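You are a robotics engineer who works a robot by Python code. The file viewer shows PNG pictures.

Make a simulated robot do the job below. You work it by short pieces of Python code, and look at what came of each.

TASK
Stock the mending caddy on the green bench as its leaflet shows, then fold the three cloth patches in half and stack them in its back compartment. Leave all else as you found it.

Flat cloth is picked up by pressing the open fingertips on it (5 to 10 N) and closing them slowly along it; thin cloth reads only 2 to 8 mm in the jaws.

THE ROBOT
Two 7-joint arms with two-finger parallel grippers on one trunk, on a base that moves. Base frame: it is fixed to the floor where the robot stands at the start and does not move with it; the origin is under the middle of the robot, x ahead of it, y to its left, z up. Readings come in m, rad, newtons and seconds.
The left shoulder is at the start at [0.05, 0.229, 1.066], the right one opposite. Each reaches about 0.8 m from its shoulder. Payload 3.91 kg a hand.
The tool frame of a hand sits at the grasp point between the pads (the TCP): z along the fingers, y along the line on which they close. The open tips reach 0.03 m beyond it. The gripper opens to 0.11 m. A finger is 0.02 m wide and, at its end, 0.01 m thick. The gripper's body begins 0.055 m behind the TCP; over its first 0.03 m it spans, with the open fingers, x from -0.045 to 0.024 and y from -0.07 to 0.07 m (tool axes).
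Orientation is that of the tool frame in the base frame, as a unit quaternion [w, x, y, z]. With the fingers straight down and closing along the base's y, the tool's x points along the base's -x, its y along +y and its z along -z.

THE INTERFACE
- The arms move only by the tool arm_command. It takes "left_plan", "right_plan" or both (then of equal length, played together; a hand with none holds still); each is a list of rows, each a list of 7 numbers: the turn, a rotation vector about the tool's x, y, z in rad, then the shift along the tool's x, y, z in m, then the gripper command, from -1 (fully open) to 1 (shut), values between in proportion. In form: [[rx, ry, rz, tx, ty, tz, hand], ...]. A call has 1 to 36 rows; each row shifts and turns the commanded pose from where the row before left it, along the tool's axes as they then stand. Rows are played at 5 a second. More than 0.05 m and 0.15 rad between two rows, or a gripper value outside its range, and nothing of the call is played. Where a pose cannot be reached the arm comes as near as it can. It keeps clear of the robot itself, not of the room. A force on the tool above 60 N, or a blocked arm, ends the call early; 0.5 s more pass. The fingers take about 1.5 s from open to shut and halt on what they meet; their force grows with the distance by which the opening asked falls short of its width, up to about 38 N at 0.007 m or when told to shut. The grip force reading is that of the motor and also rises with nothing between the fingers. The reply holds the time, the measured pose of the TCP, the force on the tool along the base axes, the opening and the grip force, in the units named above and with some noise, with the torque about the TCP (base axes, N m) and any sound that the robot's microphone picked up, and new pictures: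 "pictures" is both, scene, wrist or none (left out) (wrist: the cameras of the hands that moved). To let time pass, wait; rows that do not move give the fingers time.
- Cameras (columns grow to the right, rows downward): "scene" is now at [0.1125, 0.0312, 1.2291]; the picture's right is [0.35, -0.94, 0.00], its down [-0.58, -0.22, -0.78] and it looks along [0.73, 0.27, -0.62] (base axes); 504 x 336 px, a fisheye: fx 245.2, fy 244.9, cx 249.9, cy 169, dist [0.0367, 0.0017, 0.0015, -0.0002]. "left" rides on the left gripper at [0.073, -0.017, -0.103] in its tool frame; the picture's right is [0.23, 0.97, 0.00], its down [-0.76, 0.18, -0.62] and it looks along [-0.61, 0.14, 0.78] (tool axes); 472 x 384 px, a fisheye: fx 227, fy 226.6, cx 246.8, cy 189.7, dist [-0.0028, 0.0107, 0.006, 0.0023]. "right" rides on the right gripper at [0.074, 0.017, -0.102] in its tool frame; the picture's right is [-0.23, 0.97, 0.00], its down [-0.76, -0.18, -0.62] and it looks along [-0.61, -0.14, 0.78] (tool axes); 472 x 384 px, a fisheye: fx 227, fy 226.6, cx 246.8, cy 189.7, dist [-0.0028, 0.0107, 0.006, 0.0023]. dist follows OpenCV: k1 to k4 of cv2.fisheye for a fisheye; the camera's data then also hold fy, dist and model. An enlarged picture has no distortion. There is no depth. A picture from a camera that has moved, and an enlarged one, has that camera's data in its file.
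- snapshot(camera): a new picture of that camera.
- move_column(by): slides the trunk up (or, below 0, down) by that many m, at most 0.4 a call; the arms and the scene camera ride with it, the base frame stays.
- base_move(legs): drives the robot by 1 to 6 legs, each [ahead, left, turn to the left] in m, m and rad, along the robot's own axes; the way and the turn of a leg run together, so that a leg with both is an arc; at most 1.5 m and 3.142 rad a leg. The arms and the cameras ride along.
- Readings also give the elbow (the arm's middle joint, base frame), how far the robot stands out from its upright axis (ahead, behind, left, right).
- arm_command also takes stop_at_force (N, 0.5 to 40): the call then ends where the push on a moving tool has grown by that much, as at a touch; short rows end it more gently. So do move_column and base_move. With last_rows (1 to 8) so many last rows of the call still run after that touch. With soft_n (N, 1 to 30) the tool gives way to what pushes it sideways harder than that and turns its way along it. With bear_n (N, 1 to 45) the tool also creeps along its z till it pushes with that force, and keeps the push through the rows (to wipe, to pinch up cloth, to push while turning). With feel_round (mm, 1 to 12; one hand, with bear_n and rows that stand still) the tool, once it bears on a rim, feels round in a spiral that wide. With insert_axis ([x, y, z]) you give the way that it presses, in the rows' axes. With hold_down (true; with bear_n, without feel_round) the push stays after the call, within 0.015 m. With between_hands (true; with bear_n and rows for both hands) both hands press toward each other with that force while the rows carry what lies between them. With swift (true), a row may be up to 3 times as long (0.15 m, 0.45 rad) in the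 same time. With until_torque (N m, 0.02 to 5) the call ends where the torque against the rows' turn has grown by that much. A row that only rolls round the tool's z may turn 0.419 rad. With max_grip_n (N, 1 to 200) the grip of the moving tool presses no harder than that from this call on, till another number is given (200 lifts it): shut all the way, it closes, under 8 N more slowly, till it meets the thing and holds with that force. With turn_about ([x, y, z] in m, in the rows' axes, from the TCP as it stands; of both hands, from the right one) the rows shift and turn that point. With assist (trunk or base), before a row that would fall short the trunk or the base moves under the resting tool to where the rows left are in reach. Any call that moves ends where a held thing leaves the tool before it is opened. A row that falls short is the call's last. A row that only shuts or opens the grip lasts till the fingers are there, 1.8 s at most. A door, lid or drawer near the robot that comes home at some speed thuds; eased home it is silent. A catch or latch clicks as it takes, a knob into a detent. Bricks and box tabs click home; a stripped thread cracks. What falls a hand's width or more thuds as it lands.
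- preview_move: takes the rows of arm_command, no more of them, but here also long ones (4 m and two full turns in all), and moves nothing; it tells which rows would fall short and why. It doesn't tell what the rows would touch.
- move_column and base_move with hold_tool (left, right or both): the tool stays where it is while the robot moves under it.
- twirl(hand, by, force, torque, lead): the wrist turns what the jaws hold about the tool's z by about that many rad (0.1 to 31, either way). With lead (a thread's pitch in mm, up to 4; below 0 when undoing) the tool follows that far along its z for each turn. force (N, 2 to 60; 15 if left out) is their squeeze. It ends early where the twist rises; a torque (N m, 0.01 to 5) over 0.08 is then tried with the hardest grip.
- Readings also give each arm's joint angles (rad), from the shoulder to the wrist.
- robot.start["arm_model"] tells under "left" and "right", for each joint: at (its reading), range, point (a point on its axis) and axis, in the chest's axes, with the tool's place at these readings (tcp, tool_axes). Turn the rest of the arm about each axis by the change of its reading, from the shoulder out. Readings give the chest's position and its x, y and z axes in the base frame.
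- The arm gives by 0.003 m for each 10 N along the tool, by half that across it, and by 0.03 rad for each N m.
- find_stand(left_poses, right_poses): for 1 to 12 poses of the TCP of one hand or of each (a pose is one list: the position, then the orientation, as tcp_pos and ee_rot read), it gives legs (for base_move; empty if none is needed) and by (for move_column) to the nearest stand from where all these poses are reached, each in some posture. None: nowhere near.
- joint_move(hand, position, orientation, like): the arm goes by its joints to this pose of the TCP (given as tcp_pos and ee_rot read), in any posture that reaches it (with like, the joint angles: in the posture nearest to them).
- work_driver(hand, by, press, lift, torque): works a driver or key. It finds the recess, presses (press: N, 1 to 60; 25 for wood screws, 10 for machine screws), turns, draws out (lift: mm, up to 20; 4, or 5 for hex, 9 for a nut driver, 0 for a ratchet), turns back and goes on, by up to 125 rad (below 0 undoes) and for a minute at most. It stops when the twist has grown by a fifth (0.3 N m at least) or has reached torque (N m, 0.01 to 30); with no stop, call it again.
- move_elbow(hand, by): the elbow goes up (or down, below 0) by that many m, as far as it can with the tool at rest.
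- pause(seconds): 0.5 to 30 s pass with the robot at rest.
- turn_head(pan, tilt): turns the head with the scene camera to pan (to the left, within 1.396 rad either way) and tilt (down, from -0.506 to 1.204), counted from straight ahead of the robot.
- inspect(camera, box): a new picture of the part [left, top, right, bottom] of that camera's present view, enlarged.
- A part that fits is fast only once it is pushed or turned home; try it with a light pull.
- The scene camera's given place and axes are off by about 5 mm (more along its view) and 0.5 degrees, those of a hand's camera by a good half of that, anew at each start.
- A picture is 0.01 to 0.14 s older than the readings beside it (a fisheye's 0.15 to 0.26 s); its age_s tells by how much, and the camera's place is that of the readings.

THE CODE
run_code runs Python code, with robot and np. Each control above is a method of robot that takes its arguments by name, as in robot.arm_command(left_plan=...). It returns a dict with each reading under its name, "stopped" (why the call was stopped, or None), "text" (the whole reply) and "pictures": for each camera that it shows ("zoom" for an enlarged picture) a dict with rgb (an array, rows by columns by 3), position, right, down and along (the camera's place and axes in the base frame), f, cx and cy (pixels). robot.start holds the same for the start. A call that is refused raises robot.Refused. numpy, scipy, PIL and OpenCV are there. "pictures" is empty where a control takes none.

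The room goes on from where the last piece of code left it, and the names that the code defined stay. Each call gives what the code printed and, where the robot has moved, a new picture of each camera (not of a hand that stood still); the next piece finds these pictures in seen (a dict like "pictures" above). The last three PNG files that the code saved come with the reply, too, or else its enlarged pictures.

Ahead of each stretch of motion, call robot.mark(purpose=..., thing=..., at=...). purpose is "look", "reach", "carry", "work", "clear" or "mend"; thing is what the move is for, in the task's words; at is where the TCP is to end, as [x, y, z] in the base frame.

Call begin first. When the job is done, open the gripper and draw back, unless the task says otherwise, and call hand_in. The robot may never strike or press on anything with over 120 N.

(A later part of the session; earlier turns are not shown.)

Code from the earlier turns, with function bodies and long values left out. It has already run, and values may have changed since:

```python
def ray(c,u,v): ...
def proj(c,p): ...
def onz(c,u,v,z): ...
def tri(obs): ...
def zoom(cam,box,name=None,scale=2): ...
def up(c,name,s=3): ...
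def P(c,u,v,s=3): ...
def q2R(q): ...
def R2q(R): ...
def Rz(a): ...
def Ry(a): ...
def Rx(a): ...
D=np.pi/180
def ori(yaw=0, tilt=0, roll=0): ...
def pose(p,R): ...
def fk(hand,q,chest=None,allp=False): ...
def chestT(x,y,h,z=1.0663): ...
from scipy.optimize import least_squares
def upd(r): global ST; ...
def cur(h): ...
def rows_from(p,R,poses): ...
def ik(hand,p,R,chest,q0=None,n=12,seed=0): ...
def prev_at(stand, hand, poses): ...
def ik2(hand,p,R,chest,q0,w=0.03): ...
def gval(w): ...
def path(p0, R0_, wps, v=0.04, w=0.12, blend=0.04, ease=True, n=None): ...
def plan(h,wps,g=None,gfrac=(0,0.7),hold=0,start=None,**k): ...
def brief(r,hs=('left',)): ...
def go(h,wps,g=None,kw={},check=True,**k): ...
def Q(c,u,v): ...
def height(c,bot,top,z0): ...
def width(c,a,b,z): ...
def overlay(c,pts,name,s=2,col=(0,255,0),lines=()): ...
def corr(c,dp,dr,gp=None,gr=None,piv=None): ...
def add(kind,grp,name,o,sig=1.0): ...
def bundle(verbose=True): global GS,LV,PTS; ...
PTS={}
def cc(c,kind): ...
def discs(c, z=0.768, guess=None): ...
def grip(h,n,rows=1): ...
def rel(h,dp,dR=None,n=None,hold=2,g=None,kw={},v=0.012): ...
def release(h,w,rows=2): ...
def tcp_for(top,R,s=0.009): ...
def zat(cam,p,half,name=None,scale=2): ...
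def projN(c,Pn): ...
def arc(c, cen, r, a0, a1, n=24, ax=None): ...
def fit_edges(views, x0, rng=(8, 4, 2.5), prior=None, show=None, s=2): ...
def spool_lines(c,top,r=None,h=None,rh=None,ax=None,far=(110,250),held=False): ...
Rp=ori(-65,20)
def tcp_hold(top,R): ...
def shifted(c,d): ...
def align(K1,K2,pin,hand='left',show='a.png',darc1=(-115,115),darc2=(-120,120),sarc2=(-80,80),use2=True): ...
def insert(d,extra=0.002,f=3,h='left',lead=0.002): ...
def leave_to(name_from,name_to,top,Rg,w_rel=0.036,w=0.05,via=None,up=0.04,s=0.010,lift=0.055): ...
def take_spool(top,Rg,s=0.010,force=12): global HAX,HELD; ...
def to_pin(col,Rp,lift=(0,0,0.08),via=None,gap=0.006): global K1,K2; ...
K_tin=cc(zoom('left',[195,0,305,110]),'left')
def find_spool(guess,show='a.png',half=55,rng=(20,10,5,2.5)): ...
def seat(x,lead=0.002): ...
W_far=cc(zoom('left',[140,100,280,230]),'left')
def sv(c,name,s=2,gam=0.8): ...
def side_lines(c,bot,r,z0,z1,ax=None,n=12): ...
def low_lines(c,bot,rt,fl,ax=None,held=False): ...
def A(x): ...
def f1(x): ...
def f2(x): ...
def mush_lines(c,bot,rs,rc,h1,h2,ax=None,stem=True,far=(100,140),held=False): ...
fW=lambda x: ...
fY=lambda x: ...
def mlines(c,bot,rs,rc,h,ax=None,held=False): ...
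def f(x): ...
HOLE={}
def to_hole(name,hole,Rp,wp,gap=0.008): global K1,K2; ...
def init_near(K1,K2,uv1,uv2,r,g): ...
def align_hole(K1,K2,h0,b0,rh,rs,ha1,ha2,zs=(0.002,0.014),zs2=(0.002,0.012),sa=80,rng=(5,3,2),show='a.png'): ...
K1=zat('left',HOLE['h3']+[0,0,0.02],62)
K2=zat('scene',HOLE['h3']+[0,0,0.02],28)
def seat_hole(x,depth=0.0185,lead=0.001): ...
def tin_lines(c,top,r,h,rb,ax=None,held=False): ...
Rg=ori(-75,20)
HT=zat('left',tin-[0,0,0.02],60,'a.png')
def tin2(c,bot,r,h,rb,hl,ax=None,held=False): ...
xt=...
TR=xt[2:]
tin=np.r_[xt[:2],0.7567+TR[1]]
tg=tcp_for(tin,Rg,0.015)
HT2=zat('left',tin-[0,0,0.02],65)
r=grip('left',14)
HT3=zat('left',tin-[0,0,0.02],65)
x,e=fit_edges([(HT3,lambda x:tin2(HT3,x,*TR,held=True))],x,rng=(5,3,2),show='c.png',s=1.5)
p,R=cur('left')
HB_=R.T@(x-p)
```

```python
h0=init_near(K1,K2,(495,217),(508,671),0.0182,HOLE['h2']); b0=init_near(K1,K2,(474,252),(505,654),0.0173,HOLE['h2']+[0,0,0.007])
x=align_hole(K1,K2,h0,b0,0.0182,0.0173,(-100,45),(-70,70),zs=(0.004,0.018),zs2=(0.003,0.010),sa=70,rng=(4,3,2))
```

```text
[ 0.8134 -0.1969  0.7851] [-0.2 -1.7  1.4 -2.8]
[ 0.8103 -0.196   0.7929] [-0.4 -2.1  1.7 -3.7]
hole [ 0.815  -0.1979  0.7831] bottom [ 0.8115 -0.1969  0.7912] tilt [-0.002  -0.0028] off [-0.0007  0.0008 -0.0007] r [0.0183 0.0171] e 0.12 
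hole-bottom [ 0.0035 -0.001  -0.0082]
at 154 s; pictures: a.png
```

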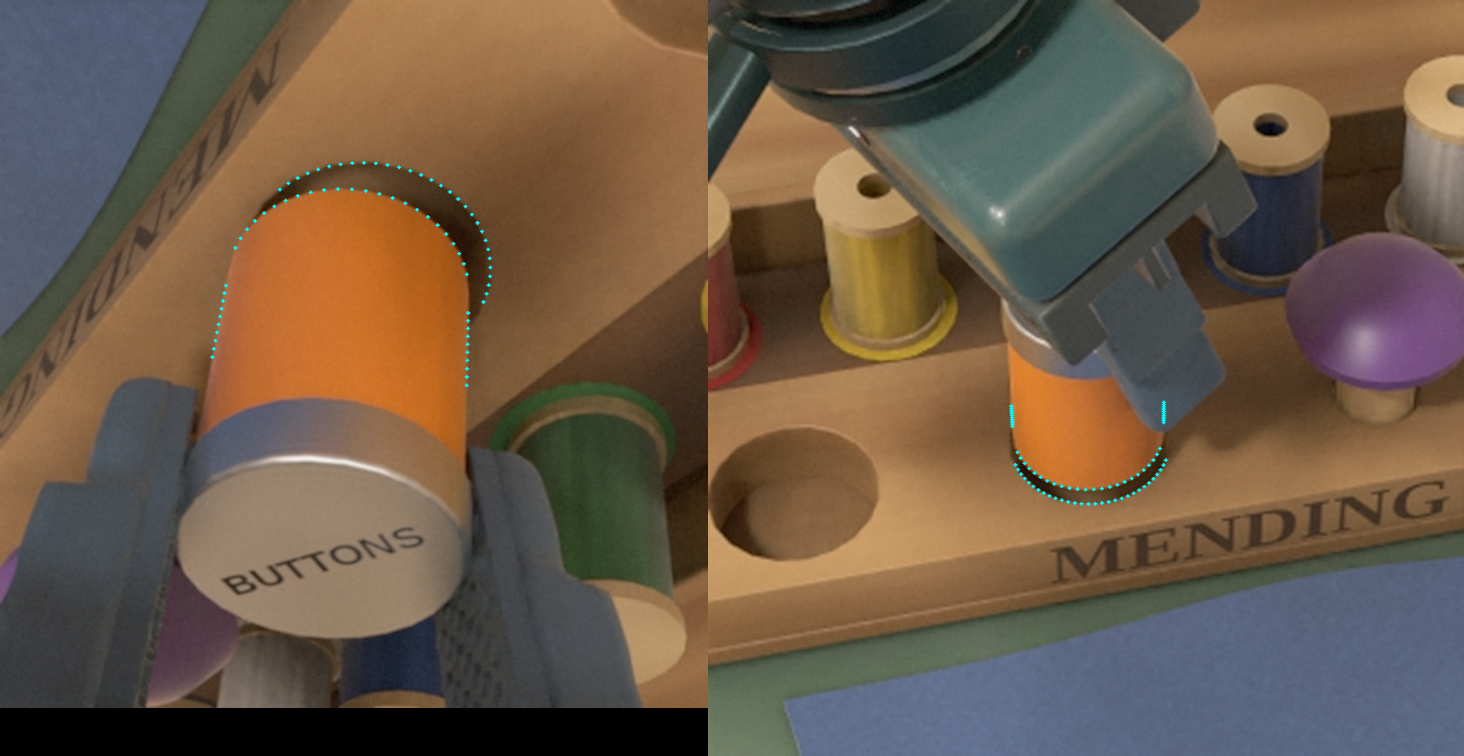

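```python
d=x[:3]-x[3:6]; p0=cur('left')[0]
r=rel('left',[d[0],d[1],d[2]+0.0035],v=0.008,hold=2,kw=dict(pictures='none'))
K1=zat('left',HOLE['h2']+[0,0,0.02],62); K2=zat('scene',HOLE['h2']+[0,0,0.02],28)
x=align_hole(K1,K2,x[:3],x[3:6]+cur('left')[0]-p0,0.0183,0.0171,(-60,60),(-60,60),zs=(0.006,0.018),zs2=(0.005,0.010),sa=60,rng=(3,2.5,2))
d=x[:3]-x[3:6]
if np.linalg.norm(d[:2])<0.0015:
    insert(d-[0,0,0.018],lead=0.0005,extra=0.004)
    K4=zat('scene',HOLE['h2']+[0,0,0.02],28,'b.png',1.5)
```

```text
left t 155.0 p [0.8132, -0.1956, 0.845] z [ 0.144 -0.305 -0.941] y [0.908 0.42  0.003] F [0.3, 0.0, -0.3] T [-0.01, 0.05, -0.01] open 0.0346 11.6 q [0.929, 0.613, -1.059, 1.7, 0.993, -1.389, 0.218]
["left joints allow a turn about the tool's z of: [3.316, -3.665]"]
hole [ 0.8148 -0.1986  0.7832] bottom [ 0.8148 -0.199   0.7867] tilt [ 0.0027 -0.0068] off [-0.0006  0.0018 -0.0007] r [0.0182 0.0172] e 0.16 
hole-bottom [ 0.      0.0003 -0.0035]
left t 157.2 p [0.8135, -0.195, 0.8259] z [ 0.146 -0.306 -0.941] y [0.907 0.421 0.004] F [0.0, 0.1, 0.7] T [0.0, 0.02, 0.0] open 0.0346 11.3 q [0.899, 0.607, -1.07, 1.674, 0.967, -1.349, 0.204]
STOPPED stopped in row 8 (left hand): the force on the tool changed by as much as was asked; the commanded pose now lies on the row's line, as far along as the tool got
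["left joints allow a turn about the tool's z of: [3.316, -3.491]", "stopped in row 8 (left hand): the force on the tool changed by as much as was asked; the commanded pose now lies on the row's line, as far along as the tool got"]
went [ 0.0003  0.0006 -0.0191] of [ 0.      0.0003 -0.0215]
at 157 s; pictures: scene, left, a.png, b.png
```

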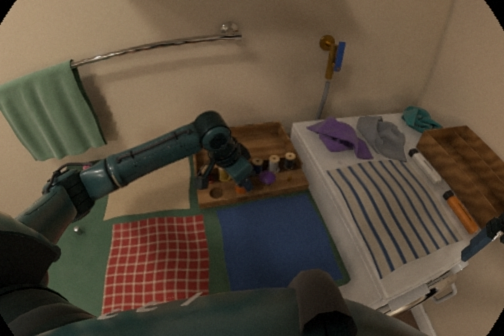

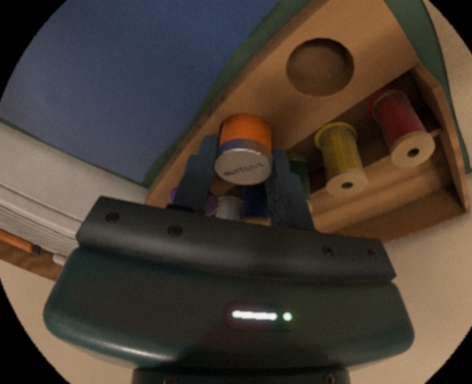

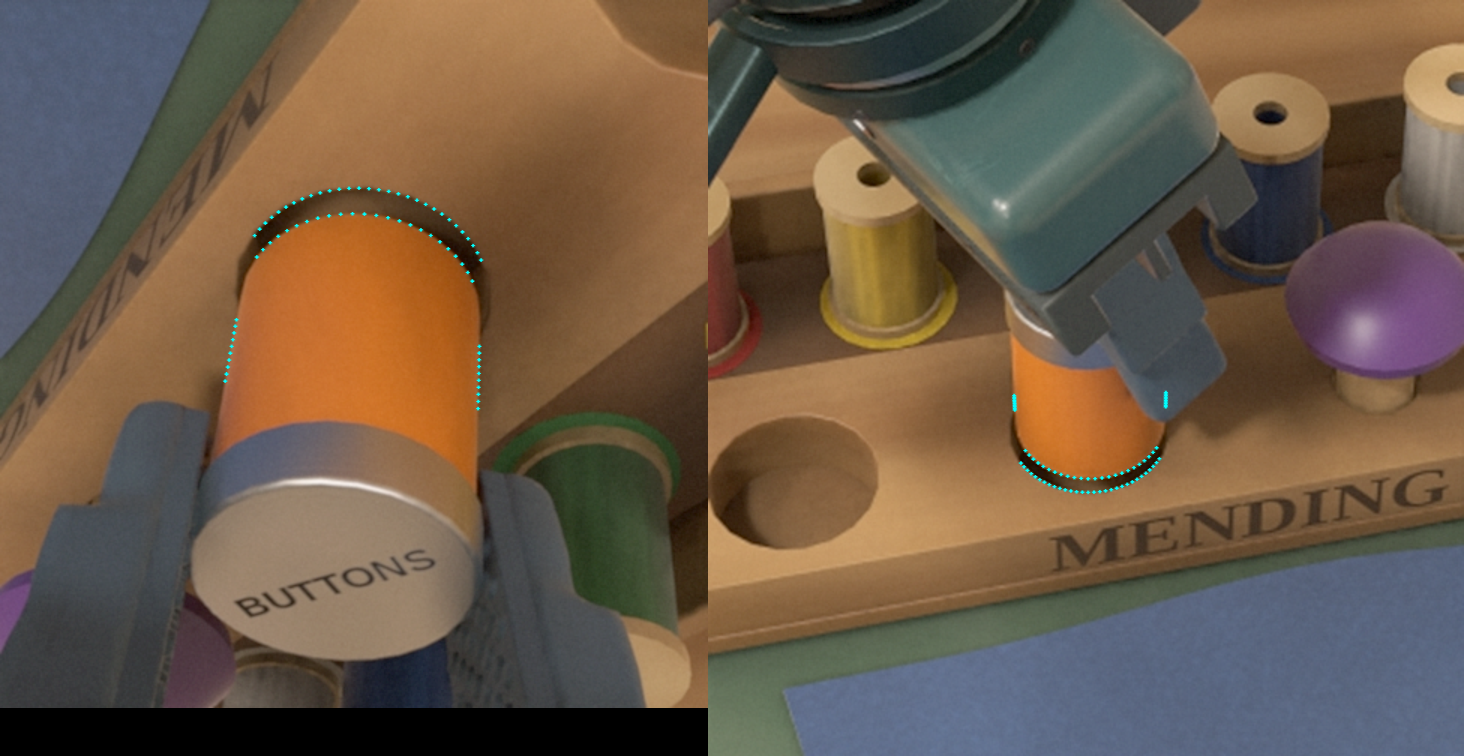

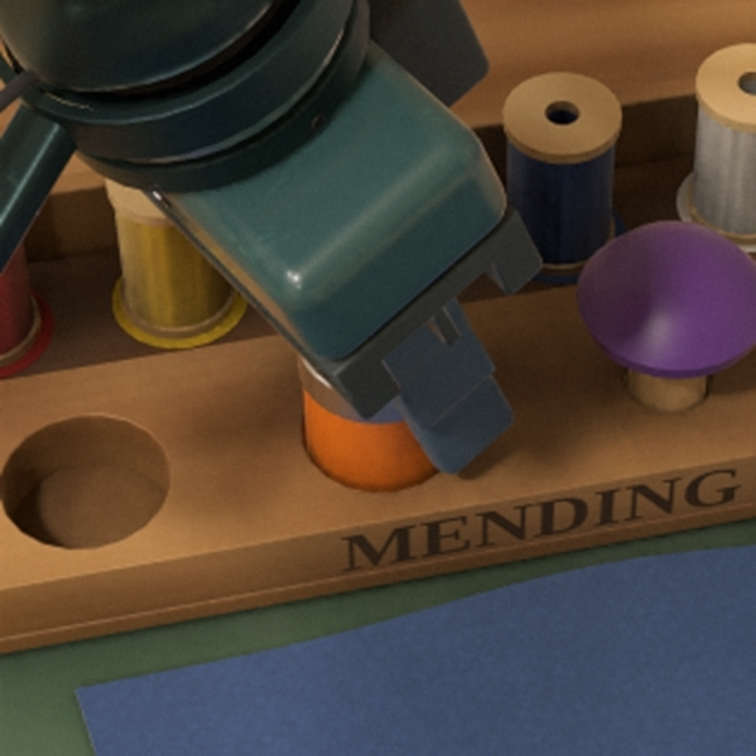

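```python
def push_lines(c,bot,r,h,ax=None,held=False):
    a=np.array([0,0,1.]) if ax is None else ax
    return [arc(c,bot,r,-70,70,24,a),arc(c,bot+a*h,r,-50,50,20,a)]+side_lines(c,bot,r,0.003,0.02 if held else 0.027,a,12)
def f(x): return proj(W_far,arc(W_far,np.r_[x,0.7567],0.018,0,1,2)[0])-Q(W_far,660,503)[1:]
u0=least_squares(f,[1.0,0.27],x_scale=0.001).x
xp,e=fit_edges([(W_far,lambda x:push_lines(W_far,np.r_[x[:2],0.7567],*x[2:]))],[*u0,0.018,0.031],rng=(5,3,2),show='c.png',s=1.5); print(xp,e)
PR=xp[2:]; push=np.r_[xp[:2],0.7567]
assert np.linalg.norm(push[:2]-[0.998,0.273])<0.008
Rg=ori(14,55); tg=tcp_for(push+[0,0,0.0365],Rg,0.009); fw=np.array([np.cos(14*D),np.sin(14*D),0])
p,R=cur('left')
robot.mark(purpose='clear',thing='button tin',at=[float(a) for a in p+[0,0,0.06]])
release('left',0.043)
robot.mark(purpose='reach',thing='pincushion',at=[float(a) for a in tg])
p,R=cur('left')
r=go('left',[(p+[-0.004,0.008,0.07],R),([0.86,0.14,0.90],ori(-5,42)),(tg-fw*0.08+[0,0,0.035],Rg),(tg-fw*0.048+[0,0,0.008],Rg)],g=gval(0.056),gfrac=(0.3,0.7),v=0.036,blend=0.03,hold=2)
HP=zat('left',push+[0,0,0.025],55,'a.png'); SB=zat('scene',push+[-0.04,0,0.05],45,'b.png')
```

```text
[0.9939 0.2747 0.0175 0.0336] 0.21683863289264832
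left t 157.8 p [0.8135, -0.1949, 0.8258] z [ 0.146 -0.306 -0.941] y [0.907 0.421 0.004] F [0.0, -0.1, 0.3] T [0.03, 0.0, 0.01] open 0.0426 0.1 q [0.897, 0.607, -1.07, 1.674, 0.967, -1.349, 0.204]
["left joints allow a turn about the tool's z of: [3.316, -3.491]"]
left t 162.0 p [0.9305, 0.26, 0.8116] z [ 0.794  0.195 -0.576] y [-0.239  0.971 -0.001] F [0.3, -0.4, 0.2] T [0.01, 0.0, 0.02] open 0.0557 0.0 q [0.354, 1.51, -1.035, 1.737, 0.047, -0.761, 1.92]
["left joints allow a turn about the tool's z of: [4.887, -1.047]"]
at 162 s; pictures: scene, left, c.png, a.png, b.png
```

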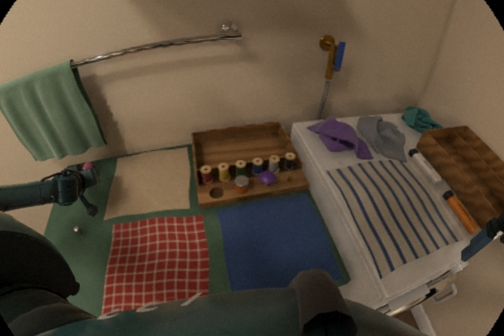

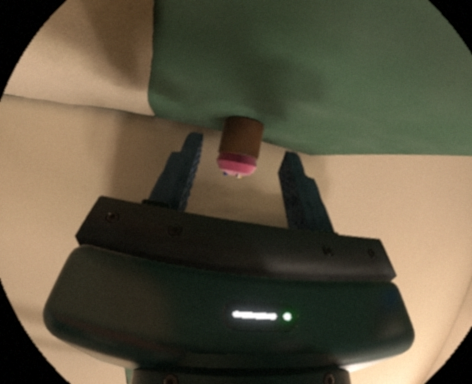

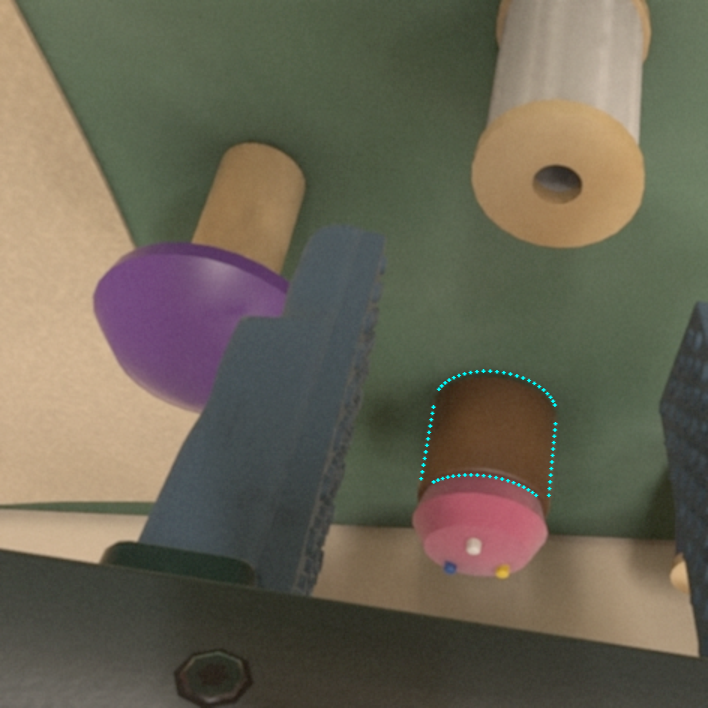

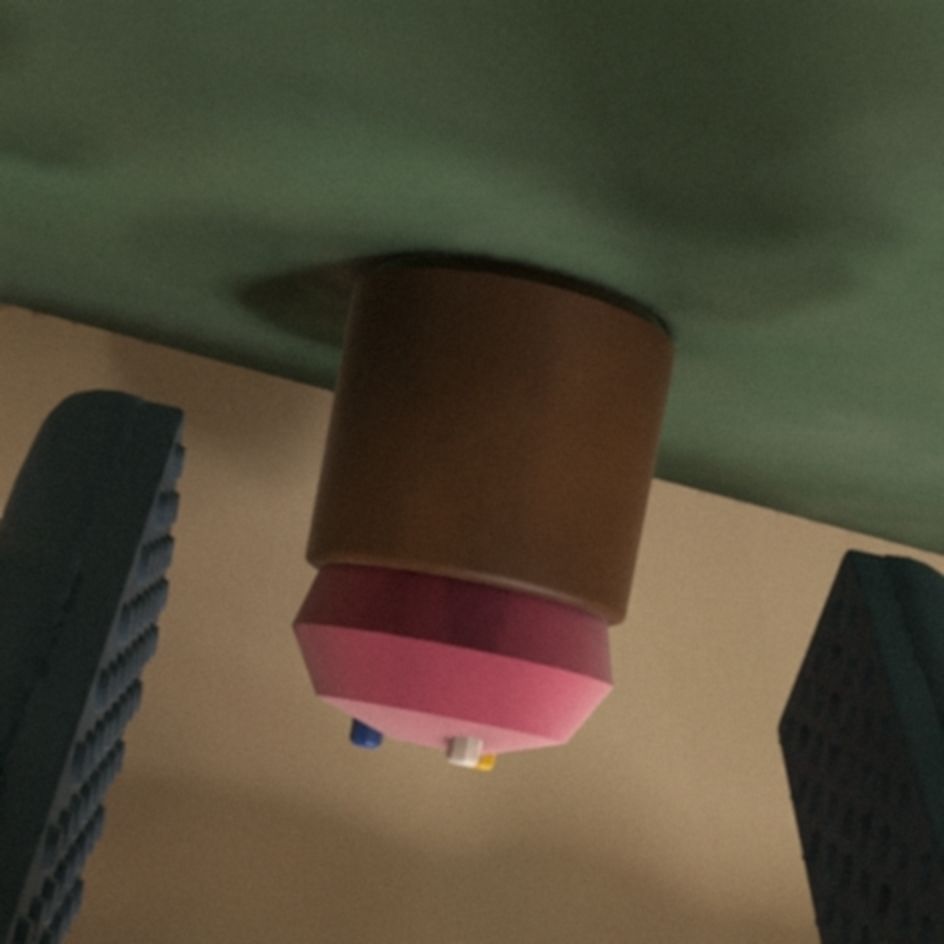

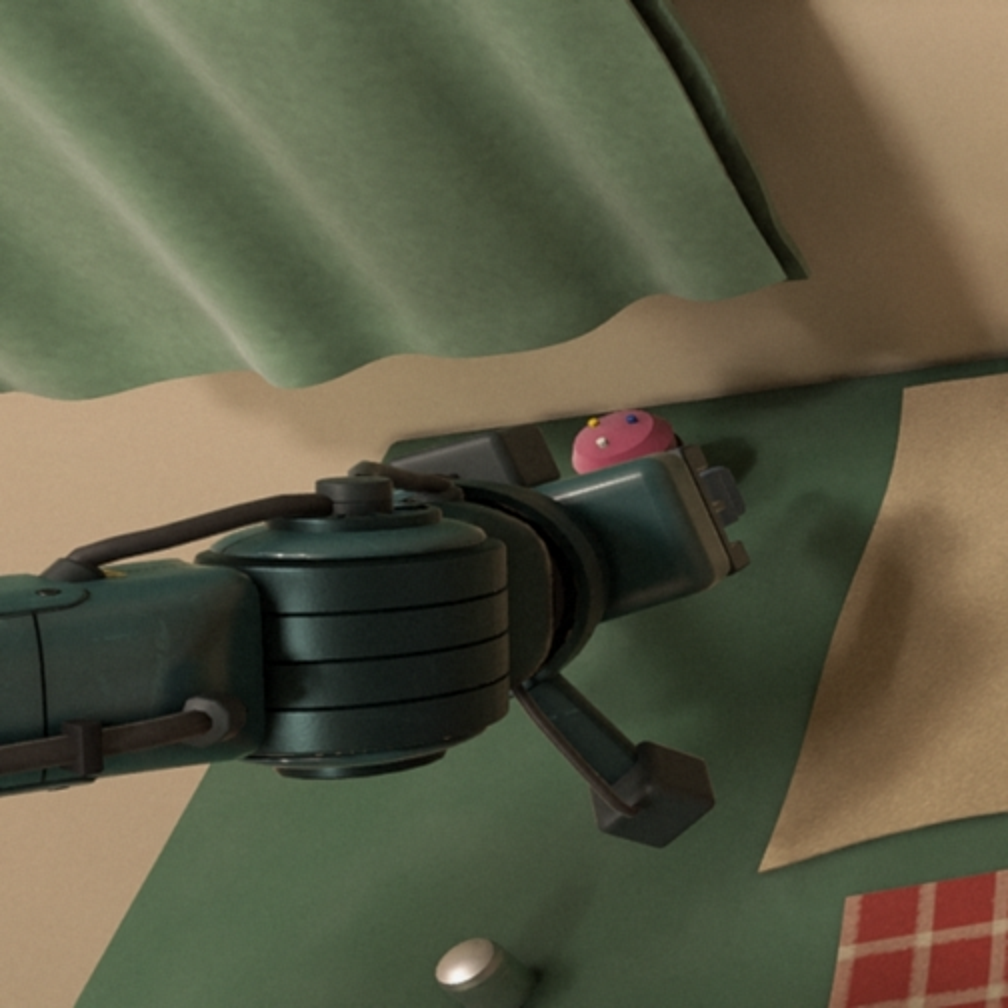

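```python
def f(x): return np.r_[proj(HP,arc(HP,x[:3],0.018,0,1,2)[0])-Q(HP,518,273)[1:],proj(HP,arc(HP,x[:3]+[0,0,x[3]],0.018,0,1,2)[0])-Q(HP,463,582)[1:],(x[0]-0.997)*1000]
u0=least_squares(f,[0.997,0.273,0.7567,0.032],x_scale=0.001).x; print(u0)
xp,e=fit_edges([(HP,lambda x:push_lines(HP,x[:3],0.018,x[3]))],u0,rng=(4,3,2),show='c.png',s=1.5); print(xp,e)
PH=xp[3]; push=xp[:3]; assert abs(push[0]-0.997)<0.006
tg=tcp_for(push+[0,0,0.036],Rg,0.009)
r=go('left',[(tg,Rg)],v=0.009,hold=1,kw=dict(pictures='none',stop_at_force=4))
HP2=zat('left',push+[0,0,0.025],65); SB=zat('scene',push+[-0.04,0,0.05],45,'b.png',1.5)
x,e=fit_edges([(HP2,lambda x:push_lines(HP2,x[:3],0.018,PH))],push,rng=(7,4,2),show='a.png',s=1.5); p,R=cur('left'); print(x,e,R.T@(x+[0,0,0.0345]-p))
```

```text
[0.997  0.2757 0.761  0.0311]
[0.9989 0.2769 0.7609 0.0307] 0.21700437050293736
left t 164.7 p [0.9818, 0.2722, 0.807] z [ 0.794  0.199 -0.574] y [-0.246  0.969 -0.005] F [-0.2, 0.0, 0.1] T [-0.03, -0.04, -0.03] open 0.0557 0.0 q [0.438, 1.388, -0.995, 1.506, 0.152, -0.66, 1.721]
["left joints allow a turn about the tool's z of: [4.887, -5.411]"]
[0.9995 0.2768 0.7599] 0.37483977575380256 [-0.0002  0.0002  0.0222]
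at 165 s; pictures: scene, left, c.png, b.png, a.png
```

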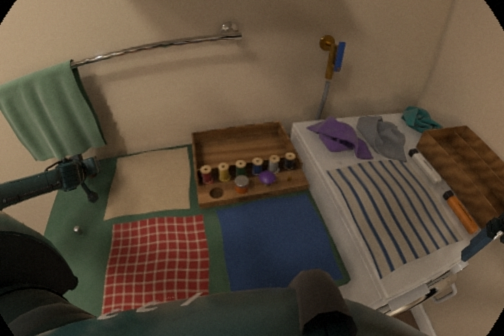

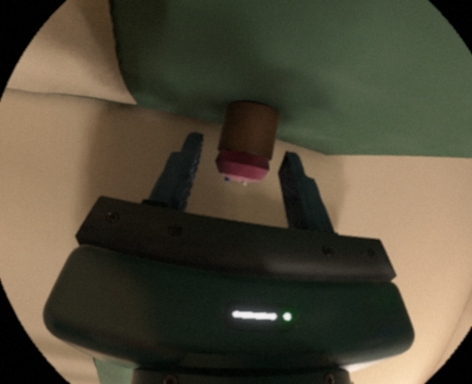

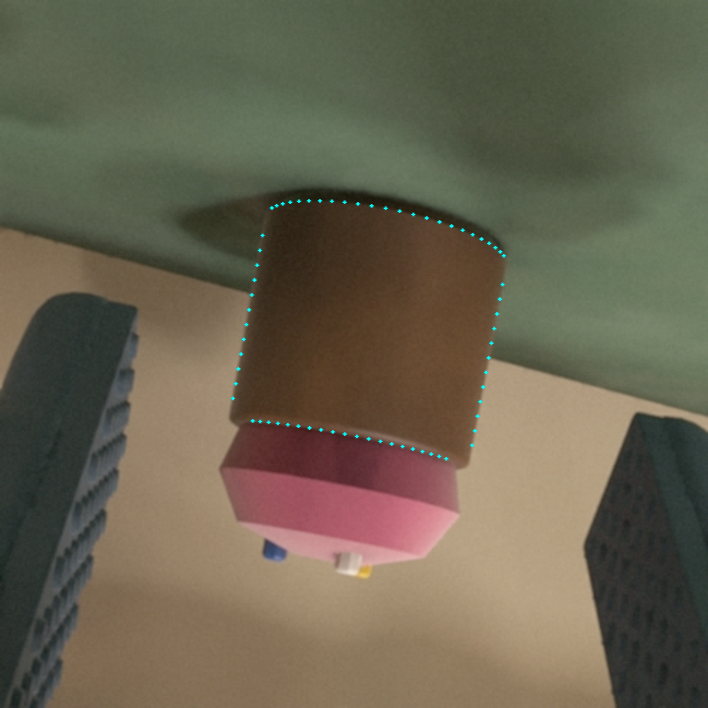

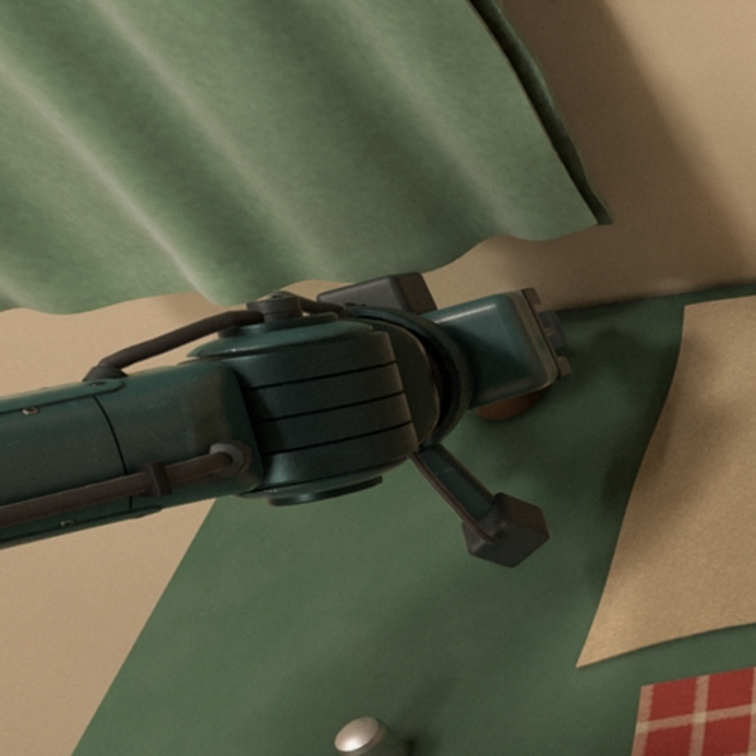

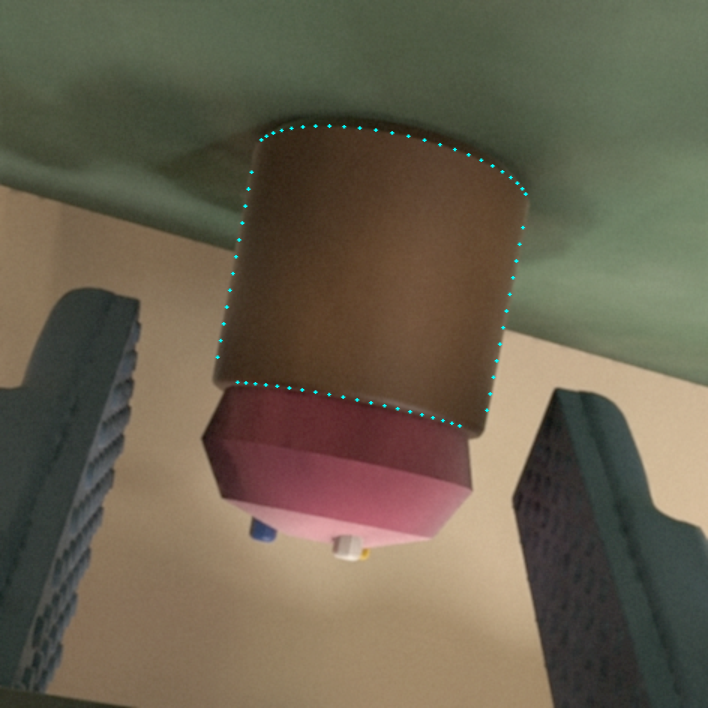

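```python
r=grip('left',14); assert 0.032<r['left_opening']<0.038
HP3=zat('left',push+[0,0,0.025],65)
x,e=fit_edges([(HP3,lambda x:push_lines(HP3,x[:3],0.018,PH,held=True))],x,rng=(5,3,2),show='c.png',s=1.5)
p,R=cur('left'); HB_=R.T@(x-p); print(HB_,e)
Rpc=ori(-60,55)
to_hole('pincushion',HOLE['h1'],Rpc,[(p-fw*0.008+[0,0,0.012],R),(p-fw*0.075+[0,0,0.03],R),([0.85,0.12,0.88],ori(-20,55))],gap=0.009)
```

```text
left t 166.9 p [0.9817, 0.2723, 0.8072] z [ 0.796  0.205 -0.57 ] y [-0.248  0.969  0.003] F [0.1, -0.3, 0.0] T [-0.01, -0.04, 0.01] open 0.0348 11.6 q [0.438, 1.386, -0.995, 1.508, 0.145, -0.667, 1.719]
["left joints allow a turn about the tool's z of: [4.887, -5.411]"]
[0.0284 0.0003 0.0418] 0.330910516066633
left t 170.9 p [0.803, -0.1134, 0.8413] z [ 0.408 -0.713 -0.571] y [ 0.867  0.498 -0.003] F [-0.2, 0.0, -0.1] T [0.03, -0.02, 0.05] open 0.0348 12.0 q [0.607, 1.127, -1.108, 2.049, 0.525, -0.475, 0.623]
["left joints allow a turn about the tool's z of: [5.061, -3.665]"]
at 171 s; pictures: scene, left, c.png, a.png, b.png
```

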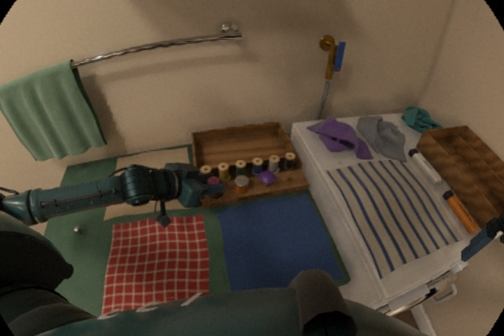

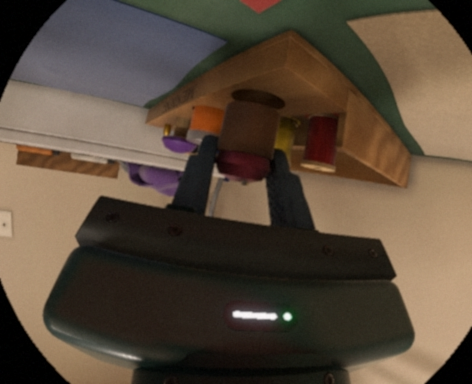

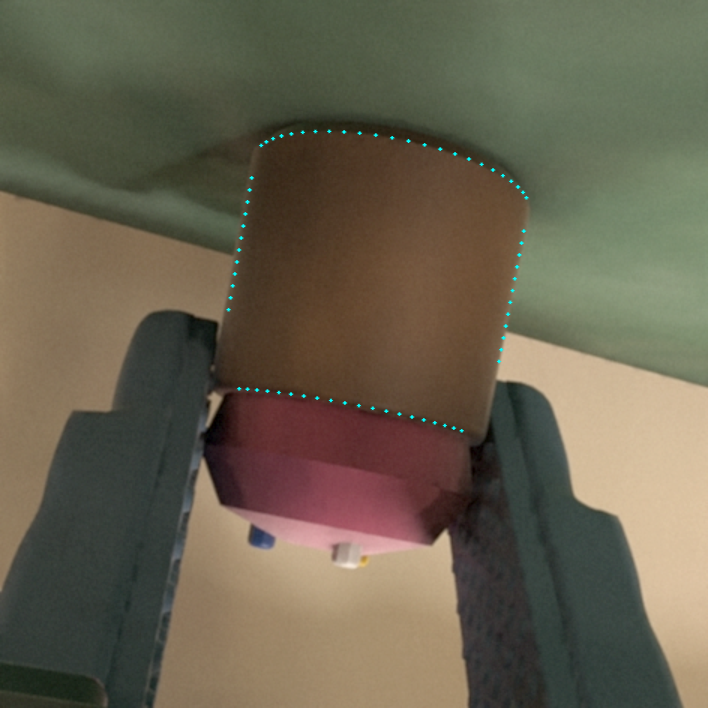

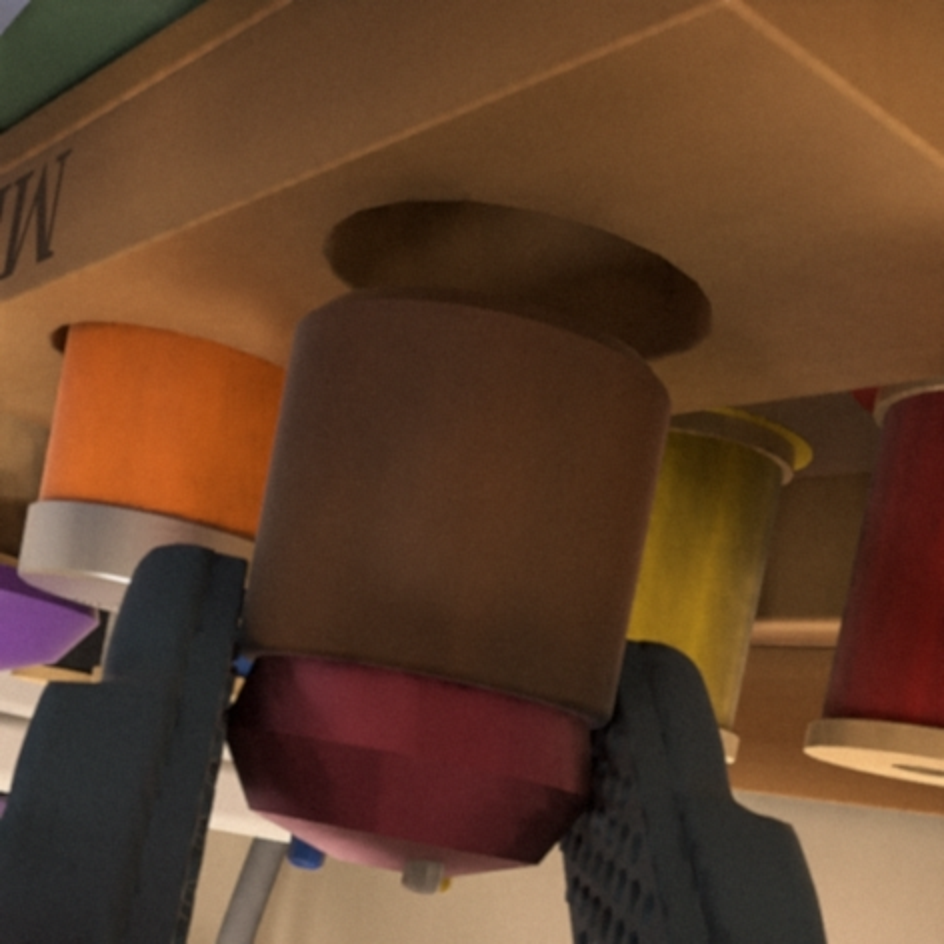

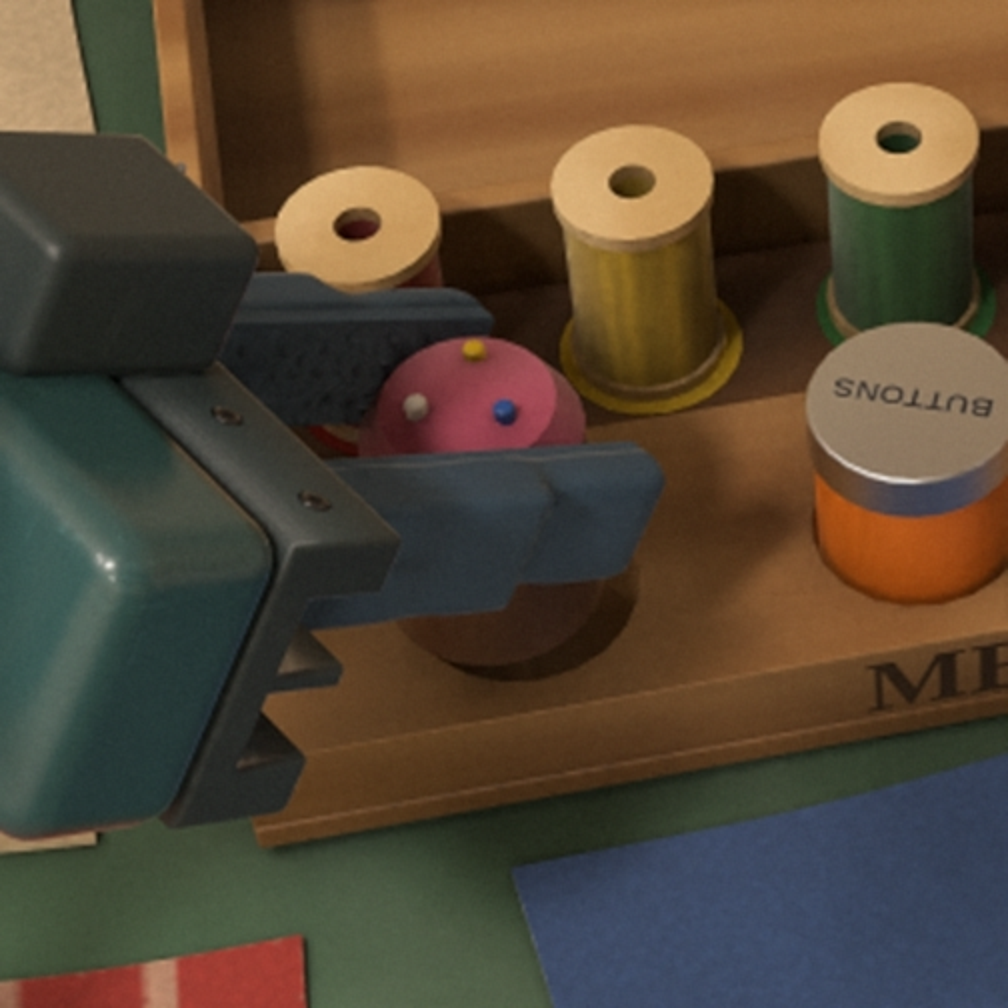

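```python
def align_push(K1,K2,h0,b0,ha1,ha2,rng=(5,3,2),sa2=(-60,75)):
    def A(x): return np.array([x[6],x[7],1.])/np.linalg.norm([x[6],x[7],1.])
    def f1(x): return [arc(K1,x[3:6],x[12],-75,75,24,A(x))]+side_lines(K1,x[3:6],x[12],0.003,0.02,A(x),12)+[arc(K1,x[:3],x[11],*ha1,40)]
    def f2(x): return [arc(K2,x[3:6]+x[8:11],x[12],*sa2,30,A(x)),arc(K2,x[:3]+x[8:11],x[11],*ha2,30)]
    x,e=fit_edges([(K1,f1),(K2,f2)],np.r_[h0,b0,0,0,0,0,0,0.0192,0.018],rng=rng,prior=lambda x:np.r_[x[6:8]/0.02,x[8:11]/0.003,(x[11]-0.0192)/0.0002,(x[12]-0.018)/0.0001],show='a.png',s=1.5)
    print('hole',x[:3],'bottom',x[3:6],'tilt',x[6:8],'off',x[8:11],'r',x[11:],'e',round(e,2),'\nhole-bottom',x[:3]-x[3:6]); return x
h0=init_near(K1,K2,(530,207),(545,676),0.0192,HOLE['h1']); b0=init_near(K1,K2,(492,304),(517,662),0.018,HOLE['h1']+[0,0,0.009])
x=align_push(K1,K2,h0,b0,(-125,110),(-50,85),rng=(8,5,3,2))
```

```text
[ 0.8142 -0.1297  0.7851] [-1.8 -1.7 -2.  -4.2]
[ 0.8087 -0.1252  0.7955] [-1.8 -1.7 -2.2 -4.2]
hole [ 0.816  -0.1309  0.7847] bottom [ 0.8106 -0.1266  0.7956] tilt [-0.0079  0.0028] off [-0.0036  0.0022 -0.0001] r [0.0192 0.018 ] e 0.22 
hole-bottom [ 0.0054 -0.0043 -0.0109]
at 171 s; pictures: a.png
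```

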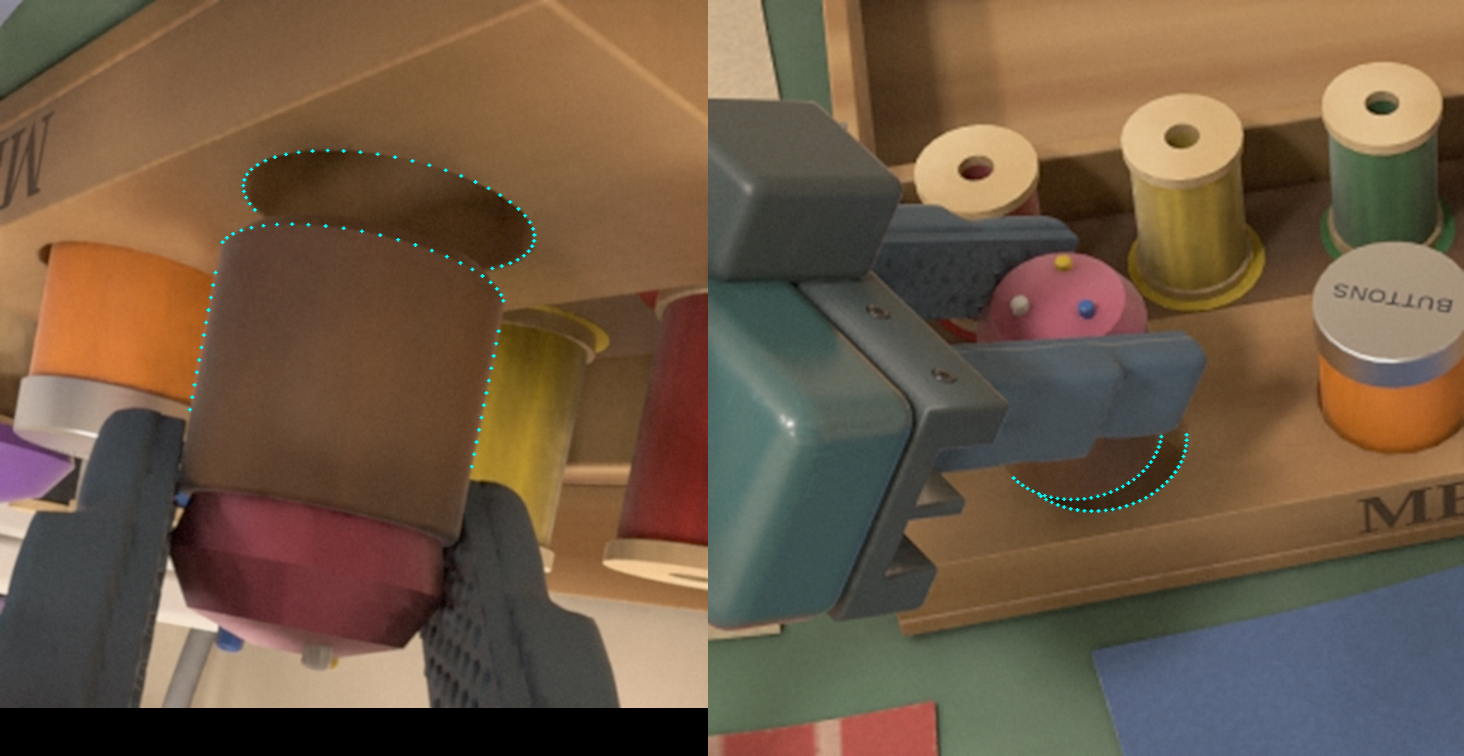

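```python
d=x[:3]-x[3:6]; p0=cur('left')[0]
r=rel('left',[d[0],d[1],d[2]+0.0045],v=0.008,hold=2,kw=dict(pictures='none'))
K1=zat('left',HOLE['h1']+[0,0,0.02],62); K2=zat('scene',HOLE['h1']+[0,0,0.02],28)
x=align_push(K1,K2,x[:3],x[3:6]+cur('left')[0]-p0,(-85,85),(-60,60),rng=(6,4,2.5,2),sa2=(-50,50))
```

```text
left t 172.0 p [0.8086, -0.1178, 0.8348] z [ 0.408 -0.712 -0.572] y [ 0.867  0.499 -0.003] F [-0.1, -0.3, 0.1] T [0.08, 0.0, 0.05] open 0.0348 11.1 q [0.614, 1.103, -1.119, 2.014, 0.532, -0.464, 0.606]
["left joints allow a turn about the tool's z of: [5.061, -3.665]"]
hole [ 0.8157 -0.1306  0.7847] bottom [ 0.8161 -0.1309  0.7889] tilt [-0.0035 -0.0009] off [-0.0002 -0.0001  0.    ] r [0.0192 0.018 ] e 0.19 
hole-bottom [-0.0004  0.0002 -0.0042]
at 172 s; pictures: scene, left, a.png
```

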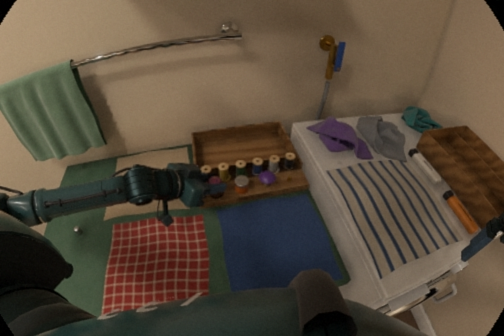

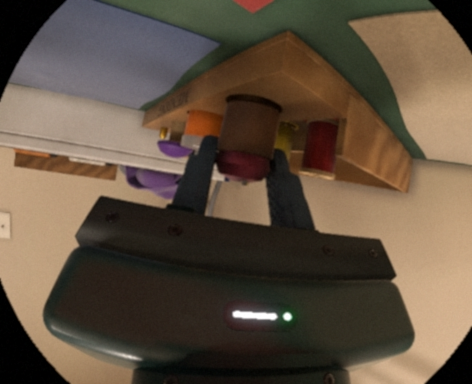

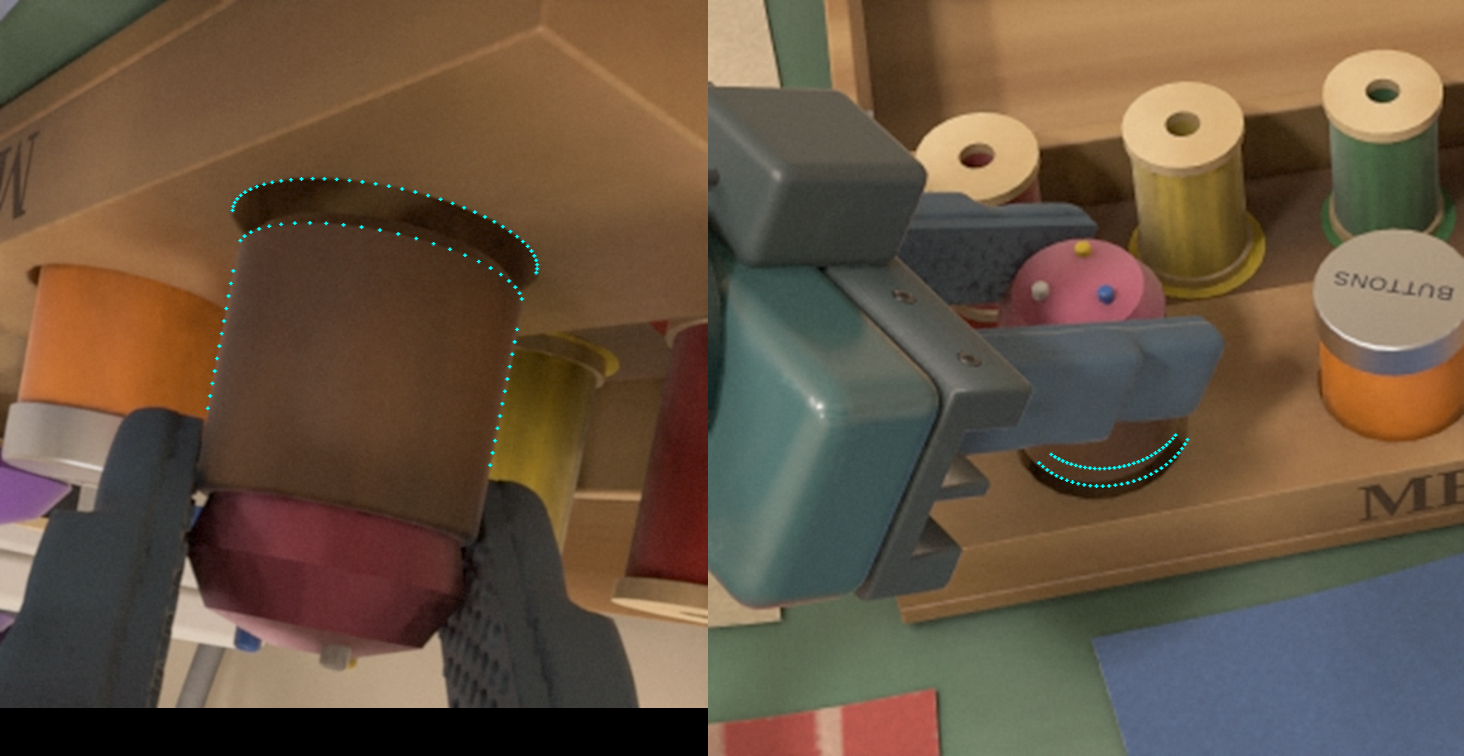

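```python
x=align_push(K1,shifted(K2,np.array([0.0036,-0.0022,0.0001])),x[:3],x[3:6],(-85,85),(-60,60),rng=(4,2.5,2),sa2=(-50,50))
d=x[:3]-x[3:6]
if np.linalg.norm(d[:2])<0.0012:
    insert(d-[0,0,0.016],lead=0.0005,extra=0.004)
    K4=zat('scene',HOLE['h1']+[0,0,0.02],28,'b.png',1.5)
```

```text
hole [ 0.8159 -0.1309  0.7846] bottom [ 0.8159 -0.1305  0.7891] tilt [-0.0057  0.0007] off [ 0.0003 -0.     -0.    ] r [0.0192 0.018 ] e 0.2 
hole-bottom [-0.     -0.0004 -0.0045]
left t 174.3 p [0.808, -0.1186, 0.8144] z [ 0.408 -0.713 -0.571] y [ 0.867  0.498 -0.003] F [-0.4, 0.0, 1.1] T [0.1, -0.01, 0.07] open 0.0348 11.1 q [0.571, 1.07, -1.114, 1.967, 0.482, -0.433, 0.613]
STOPPED stopped in row 8 (left hand): the force on the tool changed by as much as was asked; the commanded pose now lies on the row's line, as far along as the tool got
["left joints allow a turn about the tool's z of: [5.236, -3.665]", "stopped in row 8 (left hand): the force on the tool changed by as much as was asked; the commanded pose now lies on the row's line, as far along as the tool got"]
went [-0.0006 -0.0008 -0.0204] of [-0.     -0.0004 -0.0205]
at 174 s; pictures: scene, left, a.png, b.png
```

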